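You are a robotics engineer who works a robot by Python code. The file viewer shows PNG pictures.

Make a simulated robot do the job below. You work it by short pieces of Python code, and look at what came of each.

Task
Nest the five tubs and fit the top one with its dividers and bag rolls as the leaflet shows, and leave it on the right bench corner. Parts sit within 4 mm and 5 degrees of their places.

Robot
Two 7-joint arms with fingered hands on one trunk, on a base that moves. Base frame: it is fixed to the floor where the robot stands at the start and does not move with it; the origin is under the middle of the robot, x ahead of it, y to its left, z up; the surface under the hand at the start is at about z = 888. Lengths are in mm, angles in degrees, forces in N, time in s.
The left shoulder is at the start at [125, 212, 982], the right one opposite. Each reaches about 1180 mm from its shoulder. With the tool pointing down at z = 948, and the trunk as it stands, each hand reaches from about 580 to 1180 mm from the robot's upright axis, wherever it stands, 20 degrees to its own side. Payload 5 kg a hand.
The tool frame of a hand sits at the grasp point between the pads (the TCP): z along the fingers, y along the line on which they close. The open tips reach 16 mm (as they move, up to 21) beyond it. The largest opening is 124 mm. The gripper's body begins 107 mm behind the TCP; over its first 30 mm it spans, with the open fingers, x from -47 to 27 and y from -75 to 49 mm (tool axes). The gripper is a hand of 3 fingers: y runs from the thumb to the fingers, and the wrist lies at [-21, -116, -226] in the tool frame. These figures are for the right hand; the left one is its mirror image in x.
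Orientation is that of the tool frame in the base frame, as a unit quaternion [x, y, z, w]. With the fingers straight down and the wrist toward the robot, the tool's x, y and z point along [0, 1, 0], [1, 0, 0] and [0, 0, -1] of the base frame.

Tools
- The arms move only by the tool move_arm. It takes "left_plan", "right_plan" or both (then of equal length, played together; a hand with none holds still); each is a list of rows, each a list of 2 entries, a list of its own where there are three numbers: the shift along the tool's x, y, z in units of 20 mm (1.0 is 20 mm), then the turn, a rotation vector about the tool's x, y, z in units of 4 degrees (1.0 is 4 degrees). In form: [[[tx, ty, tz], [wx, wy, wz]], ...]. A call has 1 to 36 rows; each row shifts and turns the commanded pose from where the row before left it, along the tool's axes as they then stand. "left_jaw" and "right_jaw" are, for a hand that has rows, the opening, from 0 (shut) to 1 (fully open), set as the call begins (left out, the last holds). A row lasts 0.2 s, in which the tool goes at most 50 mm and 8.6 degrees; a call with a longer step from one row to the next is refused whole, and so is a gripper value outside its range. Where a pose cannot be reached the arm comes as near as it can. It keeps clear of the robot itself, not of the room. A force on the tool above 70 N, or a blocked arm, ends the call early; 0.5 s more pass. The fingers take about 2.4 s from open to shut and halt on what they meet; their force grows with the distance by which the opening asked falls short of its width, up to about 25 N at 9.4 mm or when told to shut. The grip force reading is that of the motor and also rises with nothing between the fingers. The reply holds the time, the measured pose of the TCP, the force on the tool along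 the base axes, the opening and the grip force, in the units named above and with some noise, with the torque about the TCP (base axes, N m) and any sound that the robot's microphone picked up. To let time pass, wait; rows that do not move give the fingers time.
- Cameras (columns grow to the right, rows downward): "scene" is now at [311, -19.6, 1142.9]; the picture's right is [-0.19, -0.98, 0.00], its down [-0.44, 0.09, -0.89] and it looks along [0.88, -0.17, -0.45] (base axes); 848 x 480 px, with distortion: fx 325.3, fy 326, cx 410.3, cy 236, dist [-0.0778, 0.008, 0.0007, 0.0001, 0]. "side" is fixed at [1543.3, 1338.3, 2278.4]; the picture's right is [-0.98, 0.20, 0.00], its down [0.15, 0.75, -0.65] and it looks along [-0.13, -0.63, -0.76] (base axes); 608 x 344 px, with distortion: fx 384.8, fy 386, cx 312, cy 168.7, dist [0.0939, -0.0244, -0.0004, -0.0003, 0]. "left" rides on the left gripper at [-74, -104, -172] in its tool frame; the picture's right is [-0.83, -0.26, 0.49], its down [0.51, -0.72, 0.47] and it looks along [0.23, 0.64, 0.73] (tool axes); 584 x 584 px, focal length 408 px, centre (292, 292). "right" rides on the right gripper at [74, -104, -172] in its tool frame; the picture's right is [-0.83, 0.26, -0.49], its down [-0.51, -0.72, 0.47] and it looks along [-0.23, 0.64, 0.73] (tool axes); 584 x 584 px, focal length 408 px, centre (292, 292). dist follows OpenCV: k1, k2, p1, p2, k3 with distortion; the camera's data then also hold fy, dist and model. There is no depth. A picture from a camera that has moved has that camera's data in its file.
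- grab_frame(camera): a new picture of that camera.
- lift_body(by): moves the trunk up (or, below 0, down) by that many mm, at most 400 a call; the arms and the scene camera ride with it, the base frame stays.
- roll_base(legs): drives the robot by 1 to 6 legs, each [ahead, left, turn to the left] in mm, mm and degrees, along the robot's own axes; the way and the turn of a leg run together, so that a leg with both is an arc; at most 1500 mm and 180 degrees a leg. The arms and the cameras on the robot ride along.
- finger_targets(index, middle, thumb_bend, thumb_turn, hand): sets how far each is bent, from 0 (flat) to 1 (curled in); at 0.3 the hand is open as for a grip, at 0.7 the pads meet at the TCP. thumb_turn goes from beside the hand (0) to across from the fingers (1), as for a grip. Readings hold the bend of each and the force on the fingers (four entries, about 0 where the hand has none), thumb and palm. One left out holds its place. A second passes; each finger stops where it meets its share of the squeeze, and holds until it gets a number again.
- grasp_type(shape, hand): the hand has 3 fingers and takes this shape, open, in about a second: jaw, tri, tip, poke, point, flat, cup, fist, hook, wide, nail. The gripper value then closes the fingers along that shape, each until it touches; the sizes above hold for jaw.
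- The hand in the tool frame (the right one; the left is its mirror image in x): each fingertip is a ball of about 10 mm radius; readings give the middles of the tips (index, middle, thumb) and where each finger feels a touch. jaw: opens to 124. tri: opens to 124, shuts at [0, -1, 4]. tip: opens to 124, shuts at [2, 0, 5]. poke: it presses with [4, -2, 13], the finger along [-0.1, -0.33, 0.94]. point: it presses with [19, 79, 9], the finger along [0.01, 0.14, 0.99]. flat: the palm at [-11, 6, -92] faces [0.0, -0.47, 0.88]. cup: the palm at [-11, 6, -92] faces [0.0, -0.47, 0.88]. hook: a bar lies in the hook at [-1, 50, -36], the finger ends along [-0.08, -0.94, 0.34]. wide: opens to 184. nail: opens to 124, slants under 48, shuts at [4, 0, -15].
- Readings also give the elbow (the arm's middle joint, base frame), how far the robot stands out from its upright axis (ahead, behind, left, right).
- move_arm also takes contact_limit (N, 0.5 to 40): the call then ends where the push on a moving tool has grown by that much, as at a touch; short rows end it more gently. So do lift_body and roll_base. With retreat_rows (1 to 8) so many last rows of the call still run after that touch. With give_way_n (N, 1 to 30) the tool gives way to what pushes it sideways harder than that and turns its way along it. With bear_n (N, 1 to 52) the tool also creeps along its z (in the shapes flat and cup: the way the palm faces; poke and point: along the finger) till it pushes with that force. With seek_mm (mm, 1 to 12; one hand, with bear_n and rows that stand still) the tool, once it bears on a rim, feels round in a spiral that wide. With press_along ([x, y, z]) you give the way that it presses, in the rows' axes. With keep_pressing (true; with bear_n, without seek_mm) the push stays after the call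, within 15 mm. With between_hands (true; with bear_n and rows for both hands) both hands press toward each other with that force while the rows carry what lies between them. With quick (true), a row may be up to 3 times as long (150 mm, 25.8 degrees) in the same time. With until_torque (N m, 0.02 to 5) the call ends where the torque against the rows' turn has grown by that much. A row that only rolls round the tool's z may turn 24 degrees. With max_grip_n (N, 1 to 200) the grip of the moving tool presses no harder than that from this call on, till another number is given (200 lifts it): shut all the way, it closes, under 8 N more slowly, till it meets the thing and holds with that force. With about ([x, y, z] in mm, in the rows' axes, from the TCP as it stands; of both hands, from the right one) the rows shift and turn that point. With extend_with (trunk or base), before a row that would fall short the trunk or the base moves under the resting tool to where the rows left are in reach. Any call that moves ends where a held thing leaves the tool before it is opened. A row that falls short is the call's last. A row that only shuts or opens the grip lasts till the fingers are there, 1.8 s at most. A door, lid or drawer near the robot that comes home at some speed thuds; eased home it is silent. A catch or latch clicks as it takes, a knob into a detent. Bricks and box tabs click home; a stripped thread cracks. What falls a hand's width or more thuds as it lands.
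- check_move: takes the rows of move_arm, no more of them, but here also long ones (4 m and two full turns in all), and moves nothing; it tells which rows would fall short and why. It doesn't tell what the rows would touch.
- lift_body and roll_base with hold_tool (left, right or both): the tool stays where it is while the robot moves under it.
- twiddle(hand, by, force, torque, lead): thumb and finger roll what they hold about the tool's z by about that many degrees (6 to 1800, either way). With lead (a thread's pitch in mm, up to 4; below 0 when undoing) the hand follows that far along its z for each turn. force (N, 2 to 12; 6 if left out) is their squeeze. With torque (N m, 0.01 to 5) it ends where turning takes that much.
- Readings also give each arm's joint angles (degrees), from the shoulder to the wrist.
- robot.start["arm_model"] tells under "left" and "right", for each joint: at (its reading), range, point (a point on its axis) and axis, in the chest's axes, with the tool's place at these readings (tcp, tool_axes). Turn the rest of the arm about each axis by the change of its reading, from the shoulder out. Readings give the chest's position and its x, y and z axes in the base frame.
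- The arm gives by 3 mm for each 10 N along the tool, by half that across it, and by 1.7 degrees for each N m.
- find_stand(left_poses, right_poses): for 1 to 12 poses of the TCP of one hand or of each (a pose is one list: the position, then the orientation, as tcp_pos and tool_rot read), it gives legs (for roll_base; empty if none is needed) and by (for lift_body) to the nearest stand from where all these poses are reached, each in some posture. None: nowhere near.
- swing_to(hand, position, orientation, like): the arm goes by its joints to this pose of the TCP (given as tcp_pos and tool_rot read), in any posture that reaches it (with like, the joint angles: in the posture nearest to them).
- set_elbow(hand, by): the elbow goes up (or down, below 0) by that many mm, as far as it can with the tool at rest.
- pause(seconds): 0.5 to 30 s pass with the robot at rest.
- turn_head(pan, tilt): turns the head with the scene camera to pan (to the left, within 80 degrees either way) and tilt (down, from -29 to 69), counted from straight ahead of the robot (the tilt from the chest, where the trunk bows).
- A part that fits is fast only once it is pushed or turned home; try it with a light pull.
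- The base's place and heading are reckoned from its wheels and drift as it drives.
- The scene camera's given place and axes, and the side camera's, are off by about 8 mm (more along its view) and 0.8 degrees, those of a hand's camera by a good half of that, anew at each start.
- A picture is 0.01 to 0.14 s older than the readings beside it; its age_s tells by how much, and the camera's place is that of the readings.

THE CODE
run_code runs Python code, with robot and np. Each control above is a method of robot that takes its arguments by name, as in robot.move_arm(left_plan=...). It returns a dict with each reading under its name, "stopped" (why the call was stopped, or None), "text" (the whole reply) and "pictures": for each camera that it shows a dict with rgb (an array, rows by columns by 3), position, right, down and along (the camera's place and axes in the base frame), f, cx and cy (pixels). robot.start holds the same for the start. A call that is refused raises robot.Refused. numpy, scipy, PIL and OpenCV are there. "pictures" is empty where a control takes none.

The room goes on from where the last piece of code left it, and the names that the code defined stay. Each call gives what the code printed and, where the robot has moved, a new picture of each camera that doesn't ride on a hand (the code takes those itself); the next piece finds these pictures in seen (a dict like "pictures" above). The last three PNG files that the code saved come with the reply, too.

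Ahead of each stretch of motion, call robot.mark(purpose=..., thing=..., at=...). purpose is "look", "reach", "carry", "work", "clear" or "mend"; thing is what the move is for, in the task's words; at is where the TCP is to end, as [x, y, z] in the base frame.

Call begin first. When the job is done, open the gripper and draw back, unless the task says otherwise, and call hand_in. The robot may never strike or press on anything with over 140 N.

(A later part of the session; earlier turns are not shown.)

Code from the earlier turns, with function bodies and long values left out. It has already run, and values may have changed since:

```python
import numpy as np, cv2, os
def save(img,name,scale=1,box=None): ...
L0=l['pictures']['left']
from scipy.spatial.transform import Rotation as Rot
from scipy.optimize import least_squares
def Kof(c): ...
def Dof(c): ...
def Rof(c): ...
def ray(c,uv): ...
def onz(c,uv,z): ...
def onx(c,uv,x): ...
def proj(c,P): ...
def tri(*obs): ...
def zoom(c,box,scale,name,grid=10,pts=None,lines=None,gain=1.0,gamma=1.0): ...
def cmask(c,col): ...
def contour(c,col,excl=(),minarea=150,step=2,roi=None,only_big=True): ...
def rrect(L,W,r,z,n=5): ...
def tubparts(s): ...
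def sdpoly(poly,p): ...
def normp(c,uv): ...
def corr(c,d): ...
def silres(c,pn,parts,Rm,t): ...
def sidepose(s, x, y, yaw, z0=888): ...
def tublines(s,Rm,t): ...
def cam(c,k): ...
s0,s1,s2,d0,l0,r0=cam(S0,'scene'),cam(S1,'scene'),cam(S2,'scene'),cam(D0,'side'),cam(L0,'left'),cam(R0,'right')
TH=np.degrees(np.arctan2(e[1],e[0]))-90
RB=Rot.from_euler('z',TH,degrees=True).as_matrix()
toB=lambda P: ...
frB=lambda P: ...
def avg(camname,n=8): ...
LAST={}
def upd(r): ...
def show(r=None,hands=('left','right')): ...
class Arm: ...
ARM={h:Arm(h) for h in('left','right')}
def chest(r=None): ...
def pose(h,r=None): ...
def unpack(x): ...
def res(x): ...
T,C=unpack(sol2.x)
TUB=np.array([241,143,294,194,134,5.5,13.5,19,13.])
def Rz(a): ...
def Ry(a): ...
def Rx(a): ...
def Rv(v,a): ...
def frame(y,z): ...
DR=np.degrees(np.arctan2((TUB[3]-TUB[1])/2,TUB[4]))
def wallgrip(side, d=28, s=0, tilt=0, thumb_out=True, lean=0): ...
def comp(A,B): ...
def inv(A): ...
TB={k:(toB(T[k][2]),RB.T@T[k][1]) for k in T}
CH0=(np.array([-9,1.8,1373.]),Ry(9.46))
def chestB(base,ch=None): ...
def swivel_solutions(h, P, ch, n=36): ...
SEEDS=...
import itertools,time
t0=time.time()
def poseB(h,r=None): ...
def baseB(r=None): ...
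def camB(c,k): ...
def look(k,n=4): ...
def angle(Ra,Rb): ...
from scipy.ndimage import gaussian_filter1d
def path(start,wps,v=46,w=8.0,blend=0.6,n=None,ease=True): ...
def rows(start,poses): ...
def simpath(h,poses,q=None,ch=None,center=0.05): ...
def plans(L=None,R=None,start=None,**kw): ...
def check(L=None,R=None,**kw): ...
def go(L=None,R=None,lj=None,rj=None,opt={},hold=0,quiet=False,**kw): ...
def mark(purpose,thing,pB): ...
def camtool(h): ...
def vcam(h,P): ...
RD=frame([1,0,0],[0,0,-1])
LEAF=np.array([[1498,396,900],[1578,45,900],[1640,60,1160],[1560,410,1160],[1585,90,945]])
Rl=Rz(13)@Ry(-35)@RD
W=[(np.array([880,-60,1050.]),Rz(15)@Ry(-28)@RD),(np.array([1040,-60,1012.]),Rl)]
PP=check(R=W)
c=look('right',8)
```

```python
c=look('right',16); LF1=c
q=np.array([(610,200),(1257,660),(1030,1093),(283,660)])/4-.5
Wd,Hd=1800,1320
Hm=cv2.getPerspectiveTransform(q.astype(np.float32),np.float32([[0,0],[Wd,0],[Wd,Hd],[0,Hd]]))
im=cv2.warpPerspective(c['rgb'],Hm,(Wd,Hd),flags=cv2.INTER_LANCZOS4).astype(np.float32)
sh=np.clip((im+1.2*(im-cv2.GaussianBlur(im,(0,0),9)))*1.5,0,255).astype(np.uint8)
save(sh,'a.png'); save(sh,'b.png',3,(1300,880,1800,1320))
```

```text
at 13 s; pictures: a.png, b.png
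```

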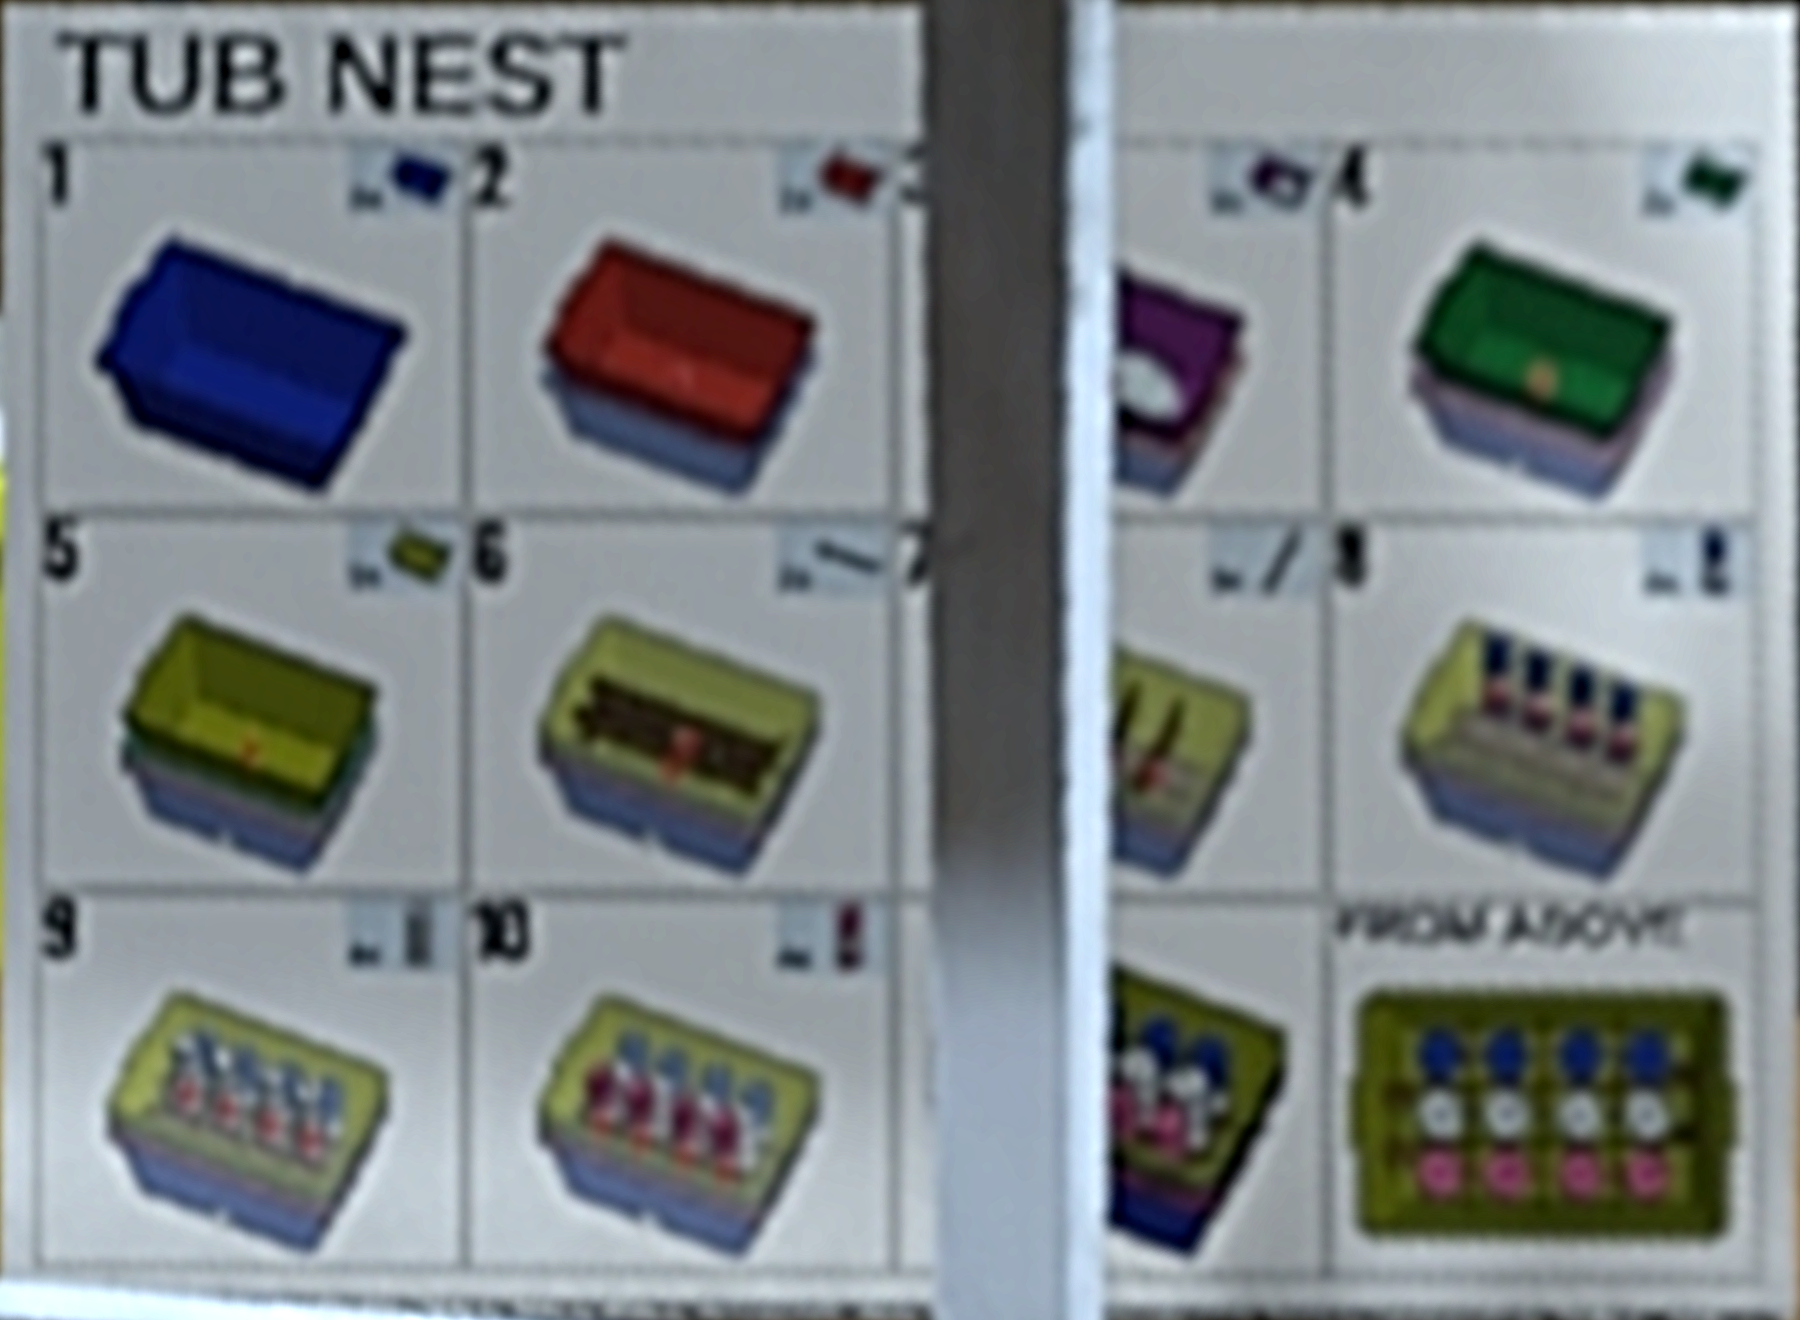

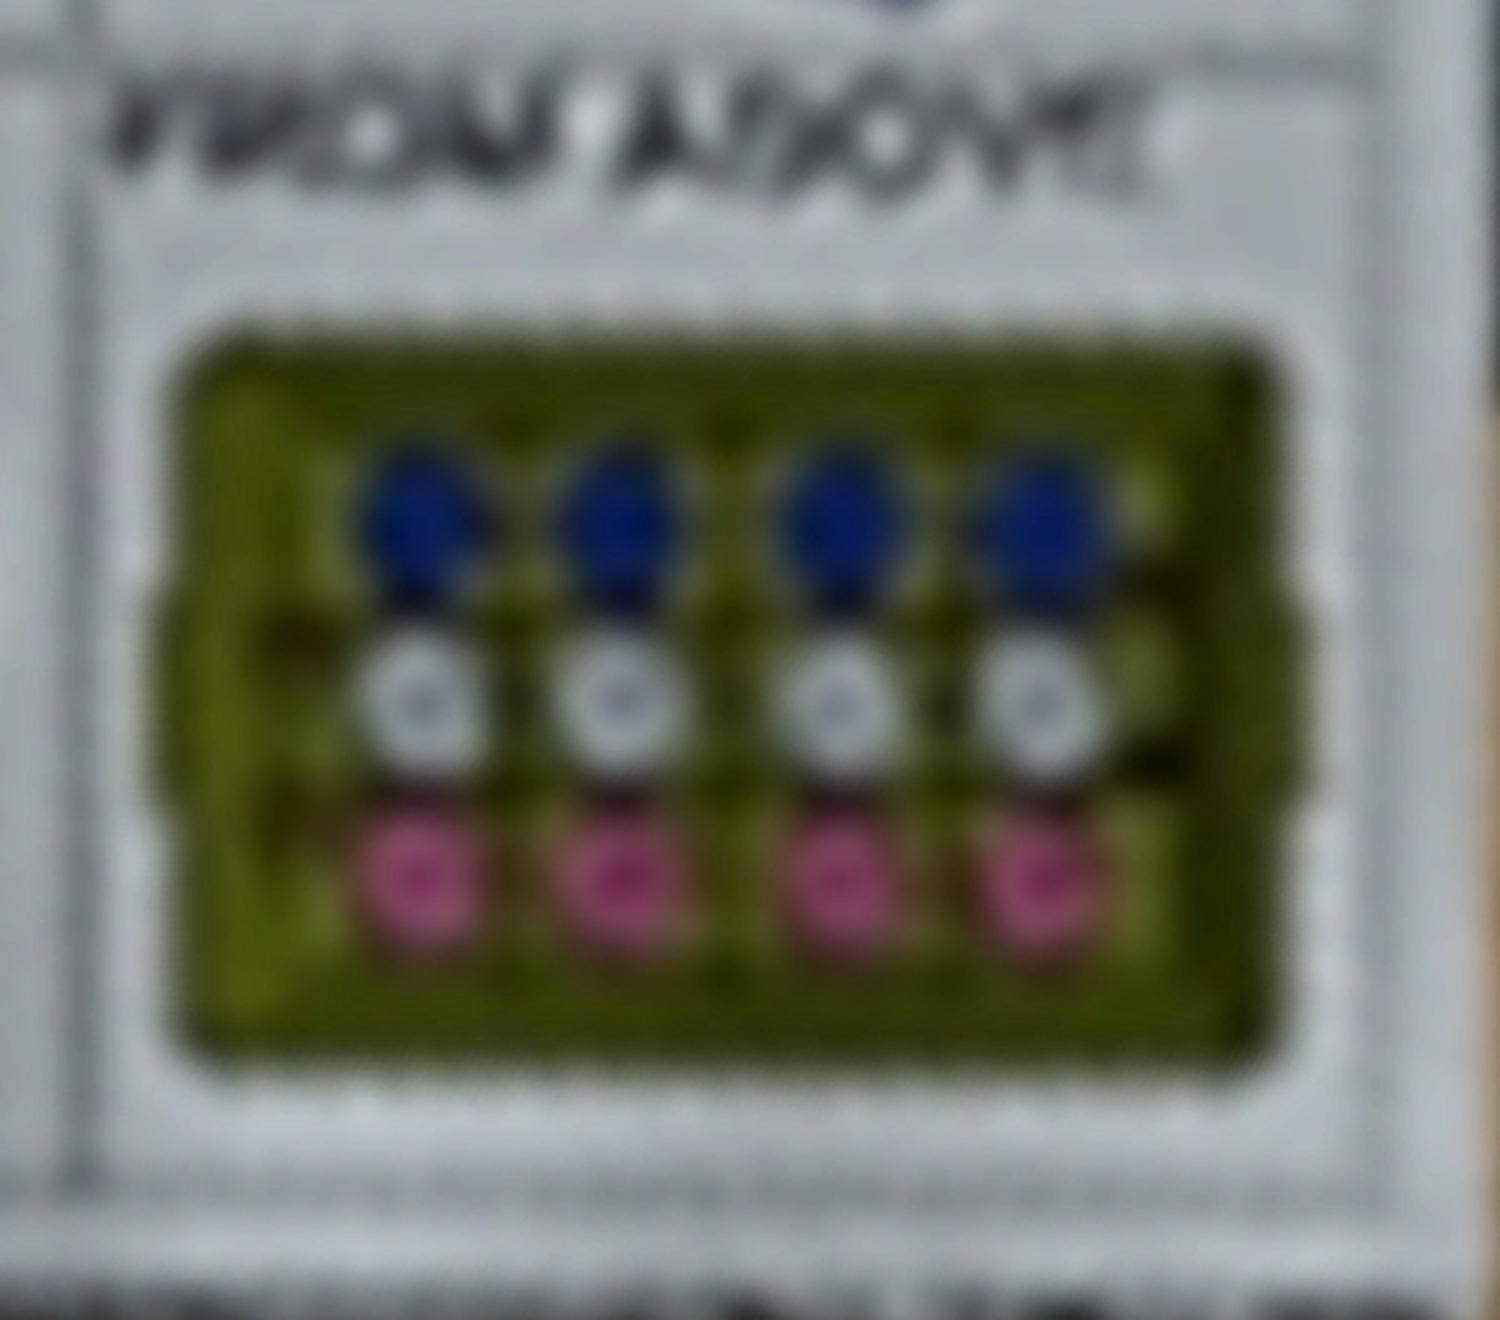

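```python
def baseT(b): return np.array([b[0],b[1],0.]),Rz(b[2])
GW=wallgrip((0,1,0),d=26,lean=-15)
print(GW[0],GW[1].round(2))
base1=np.array([170,480,0.])
Gb=comp(TB['blue'],GW); Gr=comp(TB['red'],GW)
wd=lambda k: TB[k][1]@np.array([0,np.sin(np.radians(DR)),np.cos(np.radians(DR))])
preb=(Gb[0]+wd('blue')*65,Gb[1]); prer=(Gr[0]+wd('red')*65,Gr[1])
print('blue',Gb[0],Gb[1][:,2].round(2),preb[0],'red',Gr[0],Gr[1][:,2].round(2))
for nm,h,P in(('b','right',Gb),('pb','right',preb),('r','left',Gr),('pr','left',prer)):
    s=swivel_solutions(h,P,chestB(base1)); print(nm,P[0]+P[1]@np.array([0,-116,-226]),s[0])
X=comp(baseT(baseB()),inv(baseT(base1)))   # maps poses at new stand to present stand
hov=comp(X,(preb[0]+[0,0,60],preb[1]))
W=[(np.array([860,-30,1090.]),Rz(22)@Ry(-15)@RD),(np.array([700,120,1180.]),Rz(55)@Ry(20)@RD),hov]
print(hov[0])
PP=check(R=W)
for (q,ep,er,pts),P in list(zip(simpath('right',PP['right']),PP['right']))[::2]: print(P[0],q,round(ep),pts[3],pts[5])
```

```text
[  0.   93.  112.1] [[ 1.   0.   0. ]
 [ 0.  -0.9 -0.4]
 [ 0.   0.4 -0.9]]
blue [ 740.6  376.2 1076.2] [-0.4 -0.6 -0.7] [ 773.   425.1 1104.2] red [ 633.9  672.2 1076.2] [-0.8  0.1 -0.7]
b [ 793.9  456.9 1311.1] (np.float64(24.253447671394852), array([ 104.3,   30.2, -103.6,   98.2,   94.9,  -90.7,   10.5]), array([ 610.9,   59.7, 1397.7]))
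pb [ 826.3  505.8 1339. ] (np.float64(23.053783171576356), array([ 106.2,   23.3, -103.2,   90.2,   98.2,  -91.9,    8.9]), array([ 631.6,  112.6, 1414.8]))
r [ 729.8  659.5 1311.1] (np.float64(22.223074129663388), array([ 95.9,  53. , -93.1, 115.1,  95.8, -92.8,  54.7]), array([ 496.6, 1053.9, 1348.1]))
pr [ 788.   651.8 1339. ] (np.float64(22.98566422498361), array([102.8,  48.1, -98.2, 106.1, 100.2, -92. ,  50. ]), array([ 526.5, 1025.7, 1384.8]))
[ 570.3  211.1 1164.2]
17 rows: every row is in reach
right fingertips at the last pose, as now bent (base frame): [[623.0, -13.0, 1104.0], [644.0, -27.0, 1103.0], [580.0, -94.0, 1215.0]]
[1017.1  -56.5 1022.5] [ 76.3  58.6 -83.6  81.5   5.8 -33.6  85.2] 0 [ 503.  -427.4 1267.5] [ 810.2 -130.2 1151.1]
[ 939.9  -43.5 1055.7] [ 82.6  64.3 -86.9  94.4  24.6 -40.   70.8] 0 [ 488.  -462.6 1305.4] [ 758.7 -123.7 1215.4]
[ 863.4  -26.2 1089.3] [ 87.6  67.3 -87.1 103.8  41.4 -48.1  58.1] 0 [ 477.9 -480.7 1330.1] [ 714.7 -109.9 1278. ]
[ 809.    17.8 1118.7] [ 92.6  63.6 -86.1 105.1  59.  -57.4  42. ] 0 [ 498.2 -454.8 1346.6] [ 705.4  -63.3 1336.4]
[ 757.9   65.7 1147.4] [ 96.4  57.1 -84.8 103.   72.8 -68.4  30.2] 0 [ 527.2 -407.1 1361.5] [ 703.1   -1.3 1386.7]
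[ 706.8  112.9 1174.1] [ 99.5  48.9 -84.4  99.   83.8 -79.1  22.1] 0 [ 554.3 -344.5 1378.4] [ 698.8   71.7 1425.1]
[ 656.8  150.3 1174.7] [102.   40.3 -87.4  96.   89.2 -87.9  17.1] 0 [ 572.3 -275.2 1393.5] [ 674.8  154.4 1428.5]
[ 607.1  185.2 1168.6] [104.4  31.1 -92.3  92.8  94.2 -94.7  12.6] 0 [ 579.4 -198.6 1410.2] [ 638.2  240.5 1415.1]
[ 570.3  211.1 1164.2] [106.5  23.6 -97.3  89.8  98.9 -98.2   8.8] 0 [ 575.5 -137.5 1426.3] [ 604.7  303.8 1398.6]
at 13 s; pictures: scene, side
```

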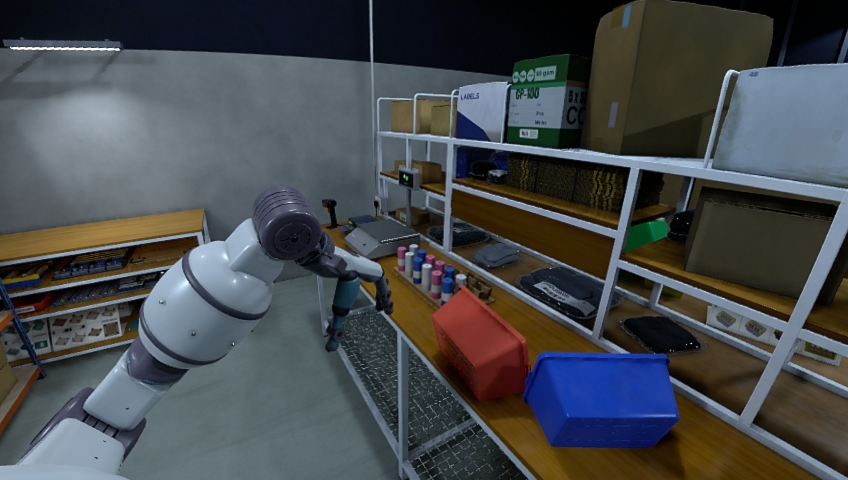

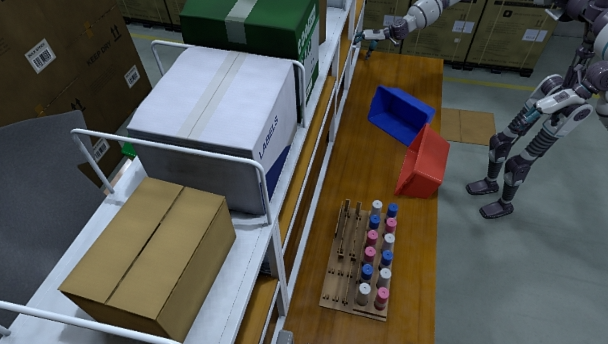

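```python
def leg(b0,b1):
    th=(b1[2]-b0[2]+180)%360-180; d=(Rz(b0[2]).T@np.array([b1[0]-b0[0],b1[1]-b0[1],0.]))
    d=Rz(-th/2)@d/np.sinc(np.radians(th/2)/np.pi); return [float(d[0]),float(d[1]),float(th)]
def drive(*bs,**kw):
    b=baseB(); Ls=[]
    for t in bs: Ls.append(leg(b,t)); b=t
    r=upd(robot.roll_base(legs=Ls,**kw)); show(r); print('baseB',baseB(),'asked',bs[-1]); return r
mark('reach','blue tub',hov[0])
r=go(R=W,rj=0.45)
if not r['stopped']:
    mark('reach','blue tub',preb[0]+[0,0,60])
    r=drive(base1)
    r=upd(robot.turn_head(pan=5,tilt=36))
    S4=look('scene'); R4=look('right'); zoom(R4,(0,0,584,584),2,'a.png',50,lines=[proj(R4,L) for L in tublines(TUB,TB['blue'][1],TB['blue'][0])])
    zoom(S4,(200,100,650,400),4,'b.png',20,lines=[proj(S4,L) for k in TB for L in tublines(TUB,TB[k][1],TB[k][0])])
```

```text
stopped: None | clock 17.4 | base [2.6, -1.1, 0.2] | out [731.0, 260.0, 722.0, 451.0] | trunk [-555.0, 8.0]
right tcpB [ 571.3  212.1 1162. ] F [0.2, 0.2, -0.3] M [-0.01, 0.0, -0.02] w 55.8 gf 0.0 ff [0.0, 0.1, 0.0, 0.1, 0.0, 0.1] q [105.8, 23.4, -97.0, 89.5, 97.9, -98.6, 8.8]
right joints allow a turn about the tool's z of: [130.0, -90.0]
right 17 rows, err [ 1.   1.1 -2.2] 0.6
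stopped: None | clock 22.2 | base [355.2, 363.7, -25.0] | out [732.0, 260.0, 722.0, 451.0] | trunk [-555.0, 8.0]
left tcpB [ 642.1  920.5 1214.9] F [-0.3, -0.2, 0.3] M [-0.03, -0.04, 0.02] w 123.7 gf 0.1 ff [0.1, 0.1, 0.1, 0.0, 0.0, 0.0] q [19.6, 58.7, 18.9, 132.4, 62.2, -101.0, 27.4]
right tcpB [ 768.5  435.7 1161.8] F [0.1, 0.1, -1.0] M [0.04, 0.0, -0.03] w 55.8 gf 0.1 ff [0.0, 0.0, 0.0, 0.0, 0.1, 0.0] q [105.8, 23.5, -96.9, 89.6, 97.9, -98.6, 8.9]
baseB [165.  480.9   0.4] asked [170. 480.   0.]
at 24 s; pictures: scene, side, a.png, b.png
```

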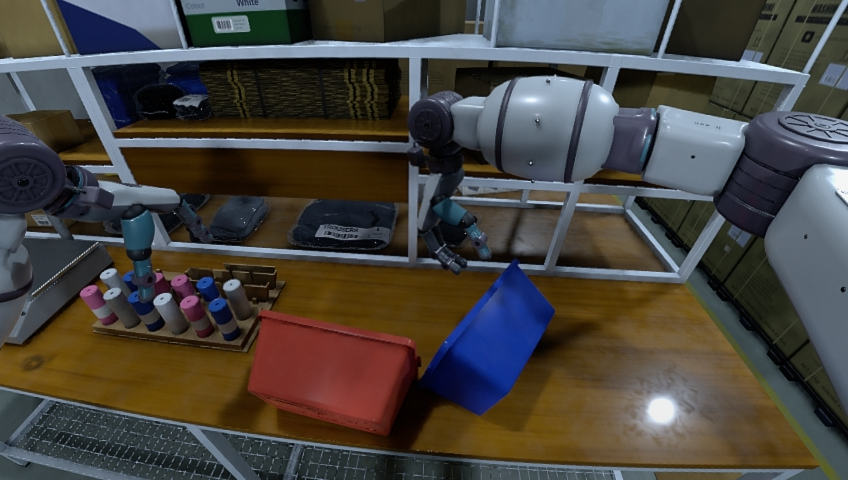

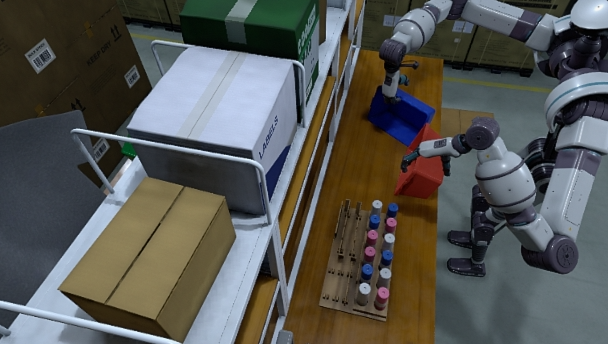

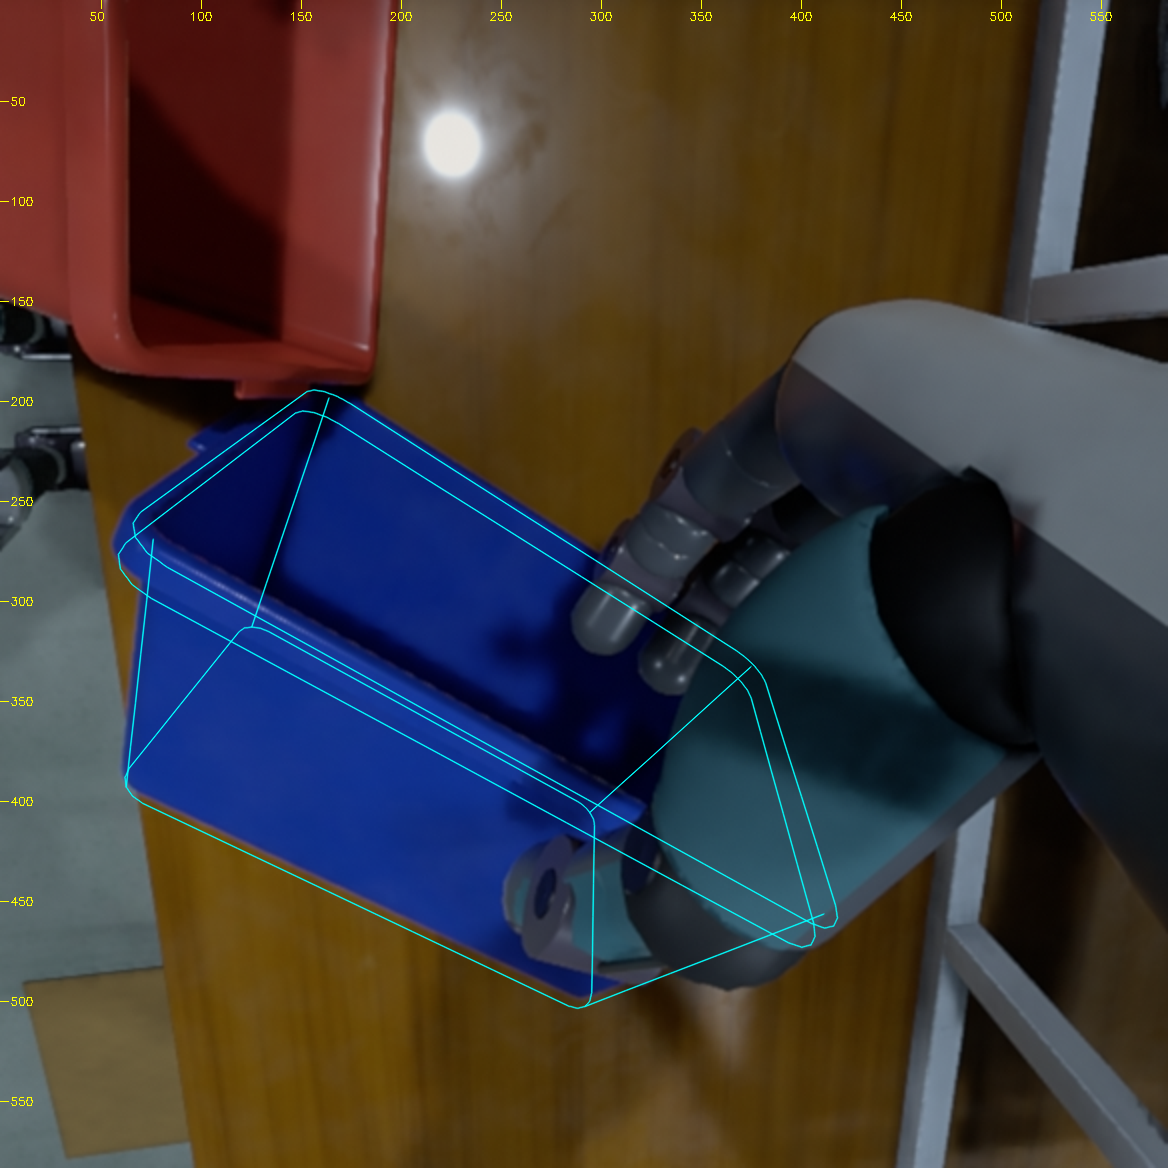

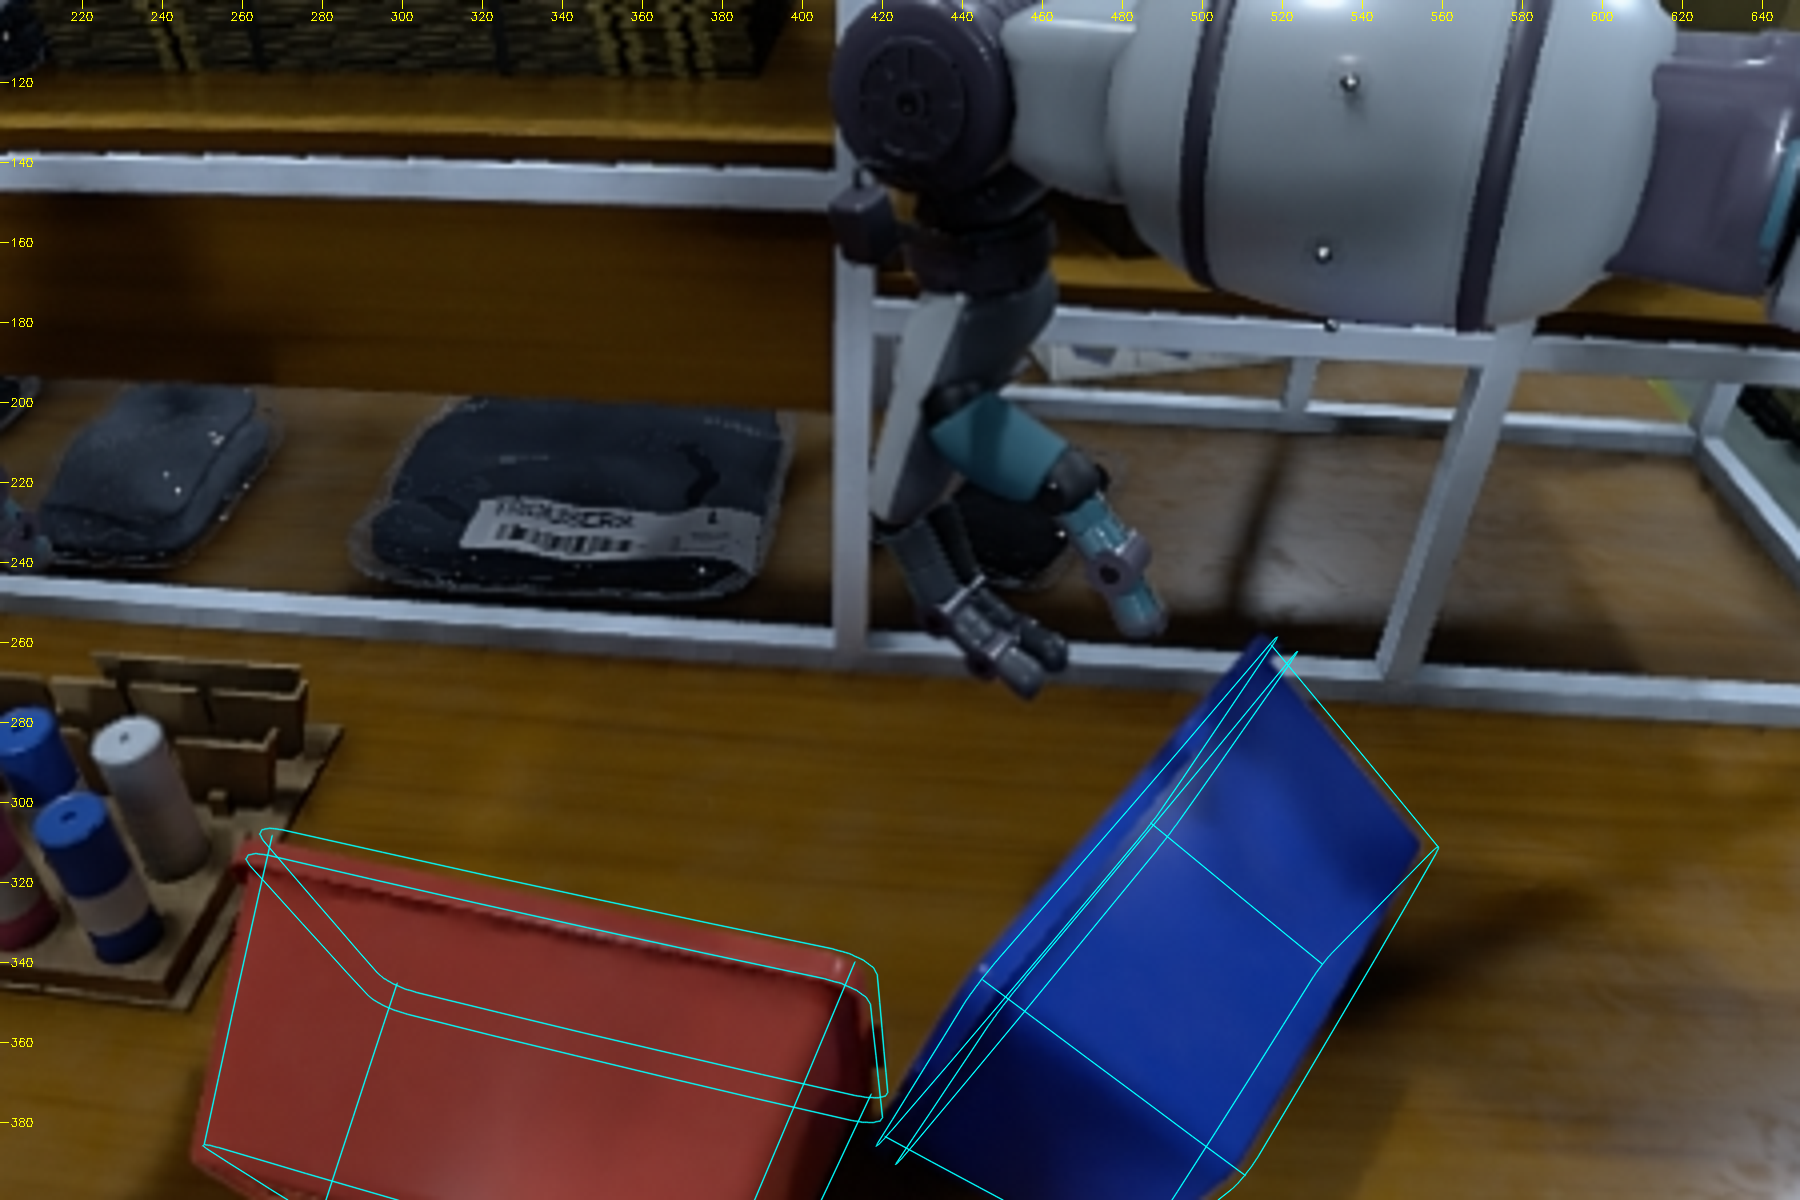

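```python
def fit_tub(views,init,mode='side',shape=None,verbose=True):
    # views: list of (cam,pts)
    s=TUB if shape is None else shape; parts=tubparts(s); V=[(c,normp(c,p)) for c,p in views]
    def mk(x):
        if mode=='side': R,t=sidepose(s,*x); return t,R
        if mode=='up': return np.array([x[0],x[1],x[3] if len(x)>3 else 888.]),Rz(x[2])
        return init[0]+x[:3],Rot.from_rotvec(np.radians(x[3:])).as_matrix()@init[1]
    x0=np.zeros(6) if mode=='free' else np.array(init,float)
    f=lambda x: np.concatenate([silres(c,pn,parts,mk(x)[1],mk(x)[0]) for c,pn in V])
    so=least_squares(f,x0,loss='soft_l1',f_scale=1.0); so=least_squares(f,so.x,loss='cauchy',f_scale=1.0)
    if verbose: print('fit',so.x,'med res',np.median(np.abs(so.fun)).round(2),'n',len(so.fun))
    return mk(so.x)
def ov(c,Ps,box,sc,name,grid=20,**k): zoom(c,box,sc,name,grid,lines=[proj(c,L) for P in Ps for L in tublines(TUB,P[1],P[0])],**k)
L4=look('left')
vb=[(S4,contour(S4,'blue')),(R4,contour(R4,'blue',[(245,270,420,520),(88,195,140,230)]))]
vr=[(S4,contour(S4,'red')),(R4,contour(R4,'red',[(110,185,185,205)]))]
for v in vb: fit_tub([v],[690,310,56.6])
for v in vr: fit_tub([v],[550,690,-7.5])
TB['blue']=fit_tub(vb,[690,310,56.6]); TB['red']=fit_tub(vr,[550,690,-7.5])
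ov(R4,TB.values(),(0,0,450,520),2.5,'a.png'); ov(S4,TB.values(),(230,240,580,450),4,'b.png'); ov(L4,TB.values(),(0,0,584,584),2,'c.png',50)
```

```text
fit [709.9 328.8  57.3] med res 0.4 n 174
fit [704.9 327.8  56.6] med res 0.72 n 269
fit [568.3 684.8  -6.8] med res 0.89 n 244
fit [566.1 684.6  -6.8] med res 0.29 n 149
fit [705.2 328.2  56.7] med res 0.98 n 443
fit [566.7 684.8  -7. ] med res 0.7 n 393
at 24 s; pictures: a.png, b.png, c.png
```

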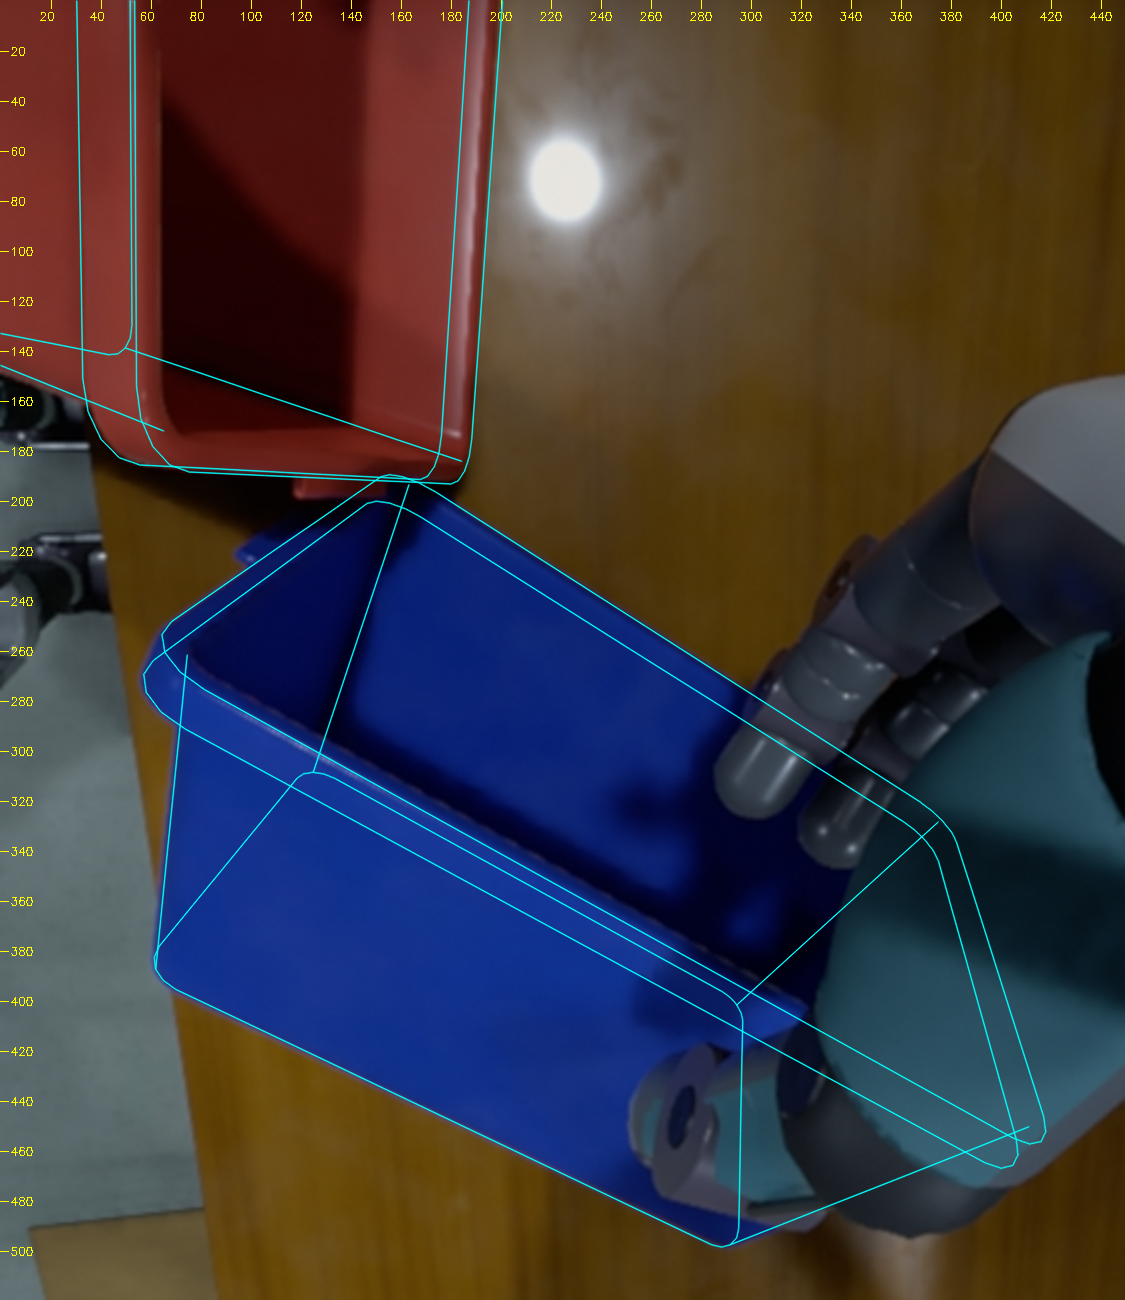

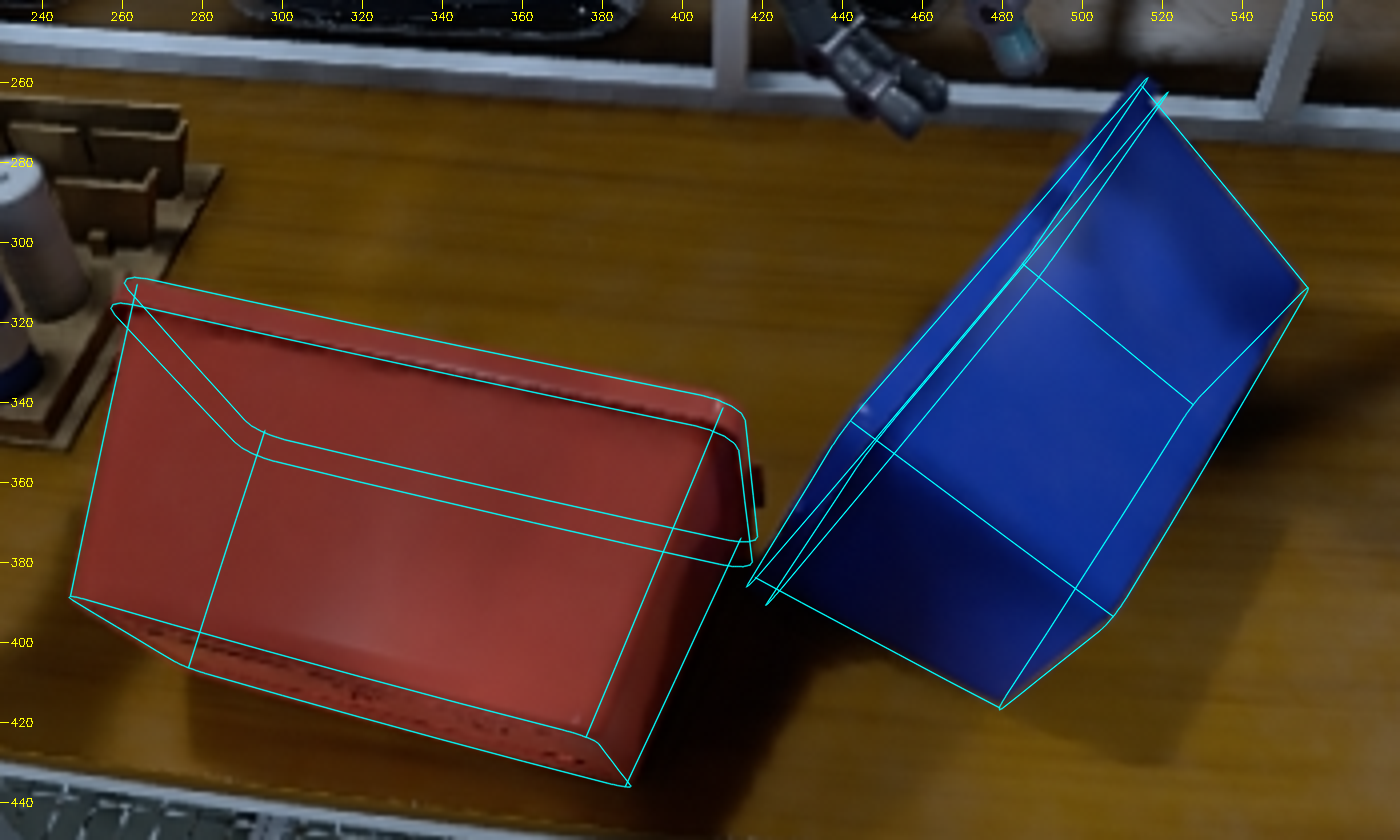

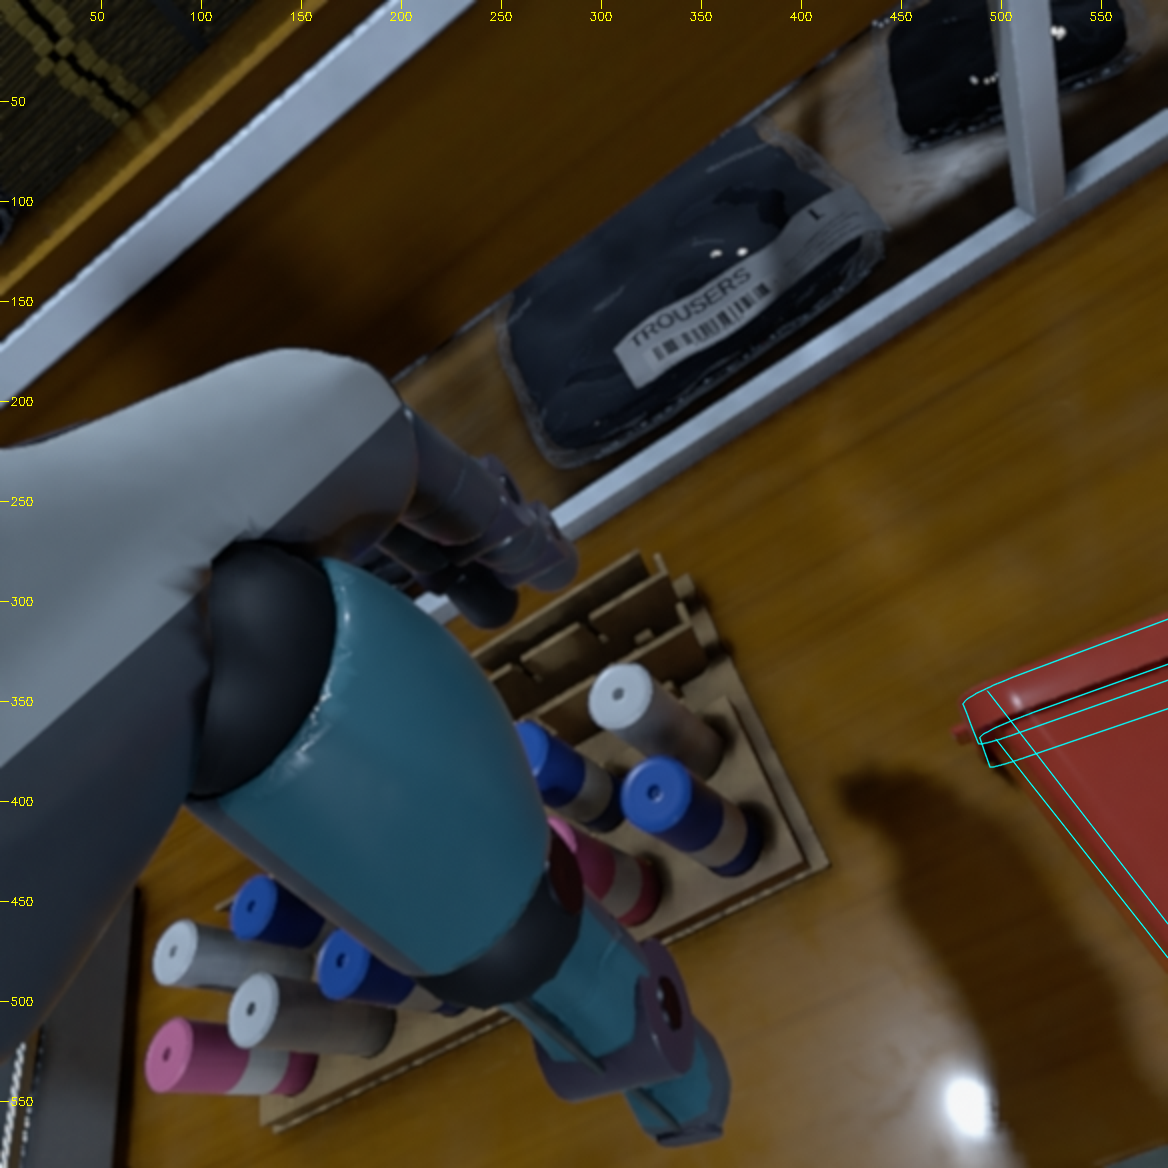

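```python
Gb=comp(TB['blue'],GW); preb=(Gb[0]+wd('blue')*62,Gb[1])
mark('reach','blue tub',Gb[0])
r=go(R=[preb,Gb+(0.8,)],v=30,blend=0.5)
R5=look('right'); zoom(R5,(100,150,500,550),2.5,'a.png',20)
ZERO=[[0,0,0],[0,0,0]]
def grip(lj=None,rj=None,n=1,**opt):
    a={}
    if lj is not None: a.update(left_plan=[ZERO]*n,left_jaw=lj)
    if rj is not None: a.update(right_plan=[ZERO]*n,right_jaw=rj)
    r=upd(robot.move_arm(**a,**opt)); hs=[h for h,j in(('left',lj),('right',rj)) if j is not None]; show(r,hs)
    for h in hs: print(h,'tips',r[h+'_fingertips'],'bend',r[h+'_bend'])
    return r
if not r['stopped'] and np.linalg.norm(r['right_wrist_force'])<3:
    r=grip(rj=0)
    R6=look('right'); zoom(R6,(100,150,500,550),2.5,'b.png',20); S5=look('scene'); zoom(S5,(380,150,600,420),4,'c.png',20,gain=1.4)
```

```text
stopped: None | clock 25.2 | base [355.2, 363.7, -25.0] | out [705.0, 260.0, 722.0, 507.0] | trunk [-555.0, 8.0]
right tcpB [ 741.7  382.3 1074.5] F [0.8, -0.3, 0.7] M [0.03, 0.01, 0.03] w 55.8 gf 0.1 ff [0.1, 0.2, 0.1, 0.1, 0.0, 0.0] q [100.7, 30.5, -100.0, 97.1, 92.3, -93.0, 10.2]
right joints allow a turn about the tool's z of: [130.0, -100.0]
right 6 rows, err [ 1.7  1.2 -0.9] 0.4
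stopped: None | clock 28.1 | base [355.2, 363.6, -25.0] | out [705.0, 260.0, 722.0, 507.0] | trunk [-555.0, 8.0]
right tcpB [ 740.3  382.5 1074.4] F [-0.7, 0.6, 0.0] M [-0.02, 0.04, 0.01] w 0.5 gf 25.0 ff [13.8, 7.6, 0.0, 0.1, 20.6, 0.1] q [100.7, 30.5, -100.0, 97.1, 92.3, -93.1, 10.1]
left_mean force: [0.03, -0.06, 0.03]
right_mean force: [0.07, 0.16, -0.05]
right_touch: [[7.4, 1.0, 2.8], [-15.2, 1.6, 3.5], [1.0, -0.9, 3.3]]
right joints allow a turn about the tool's z of: [130.0, -100.0]
right tips [[8.4, 8.4, 3.5], [-14.8, 9.1, 3.3], [1.6, -8.1, 3.0]] bend [0.7, 0.7, 0.71, 1.0]
at 28 s; pictures: scene, side, a.png, b.png, c.png
```

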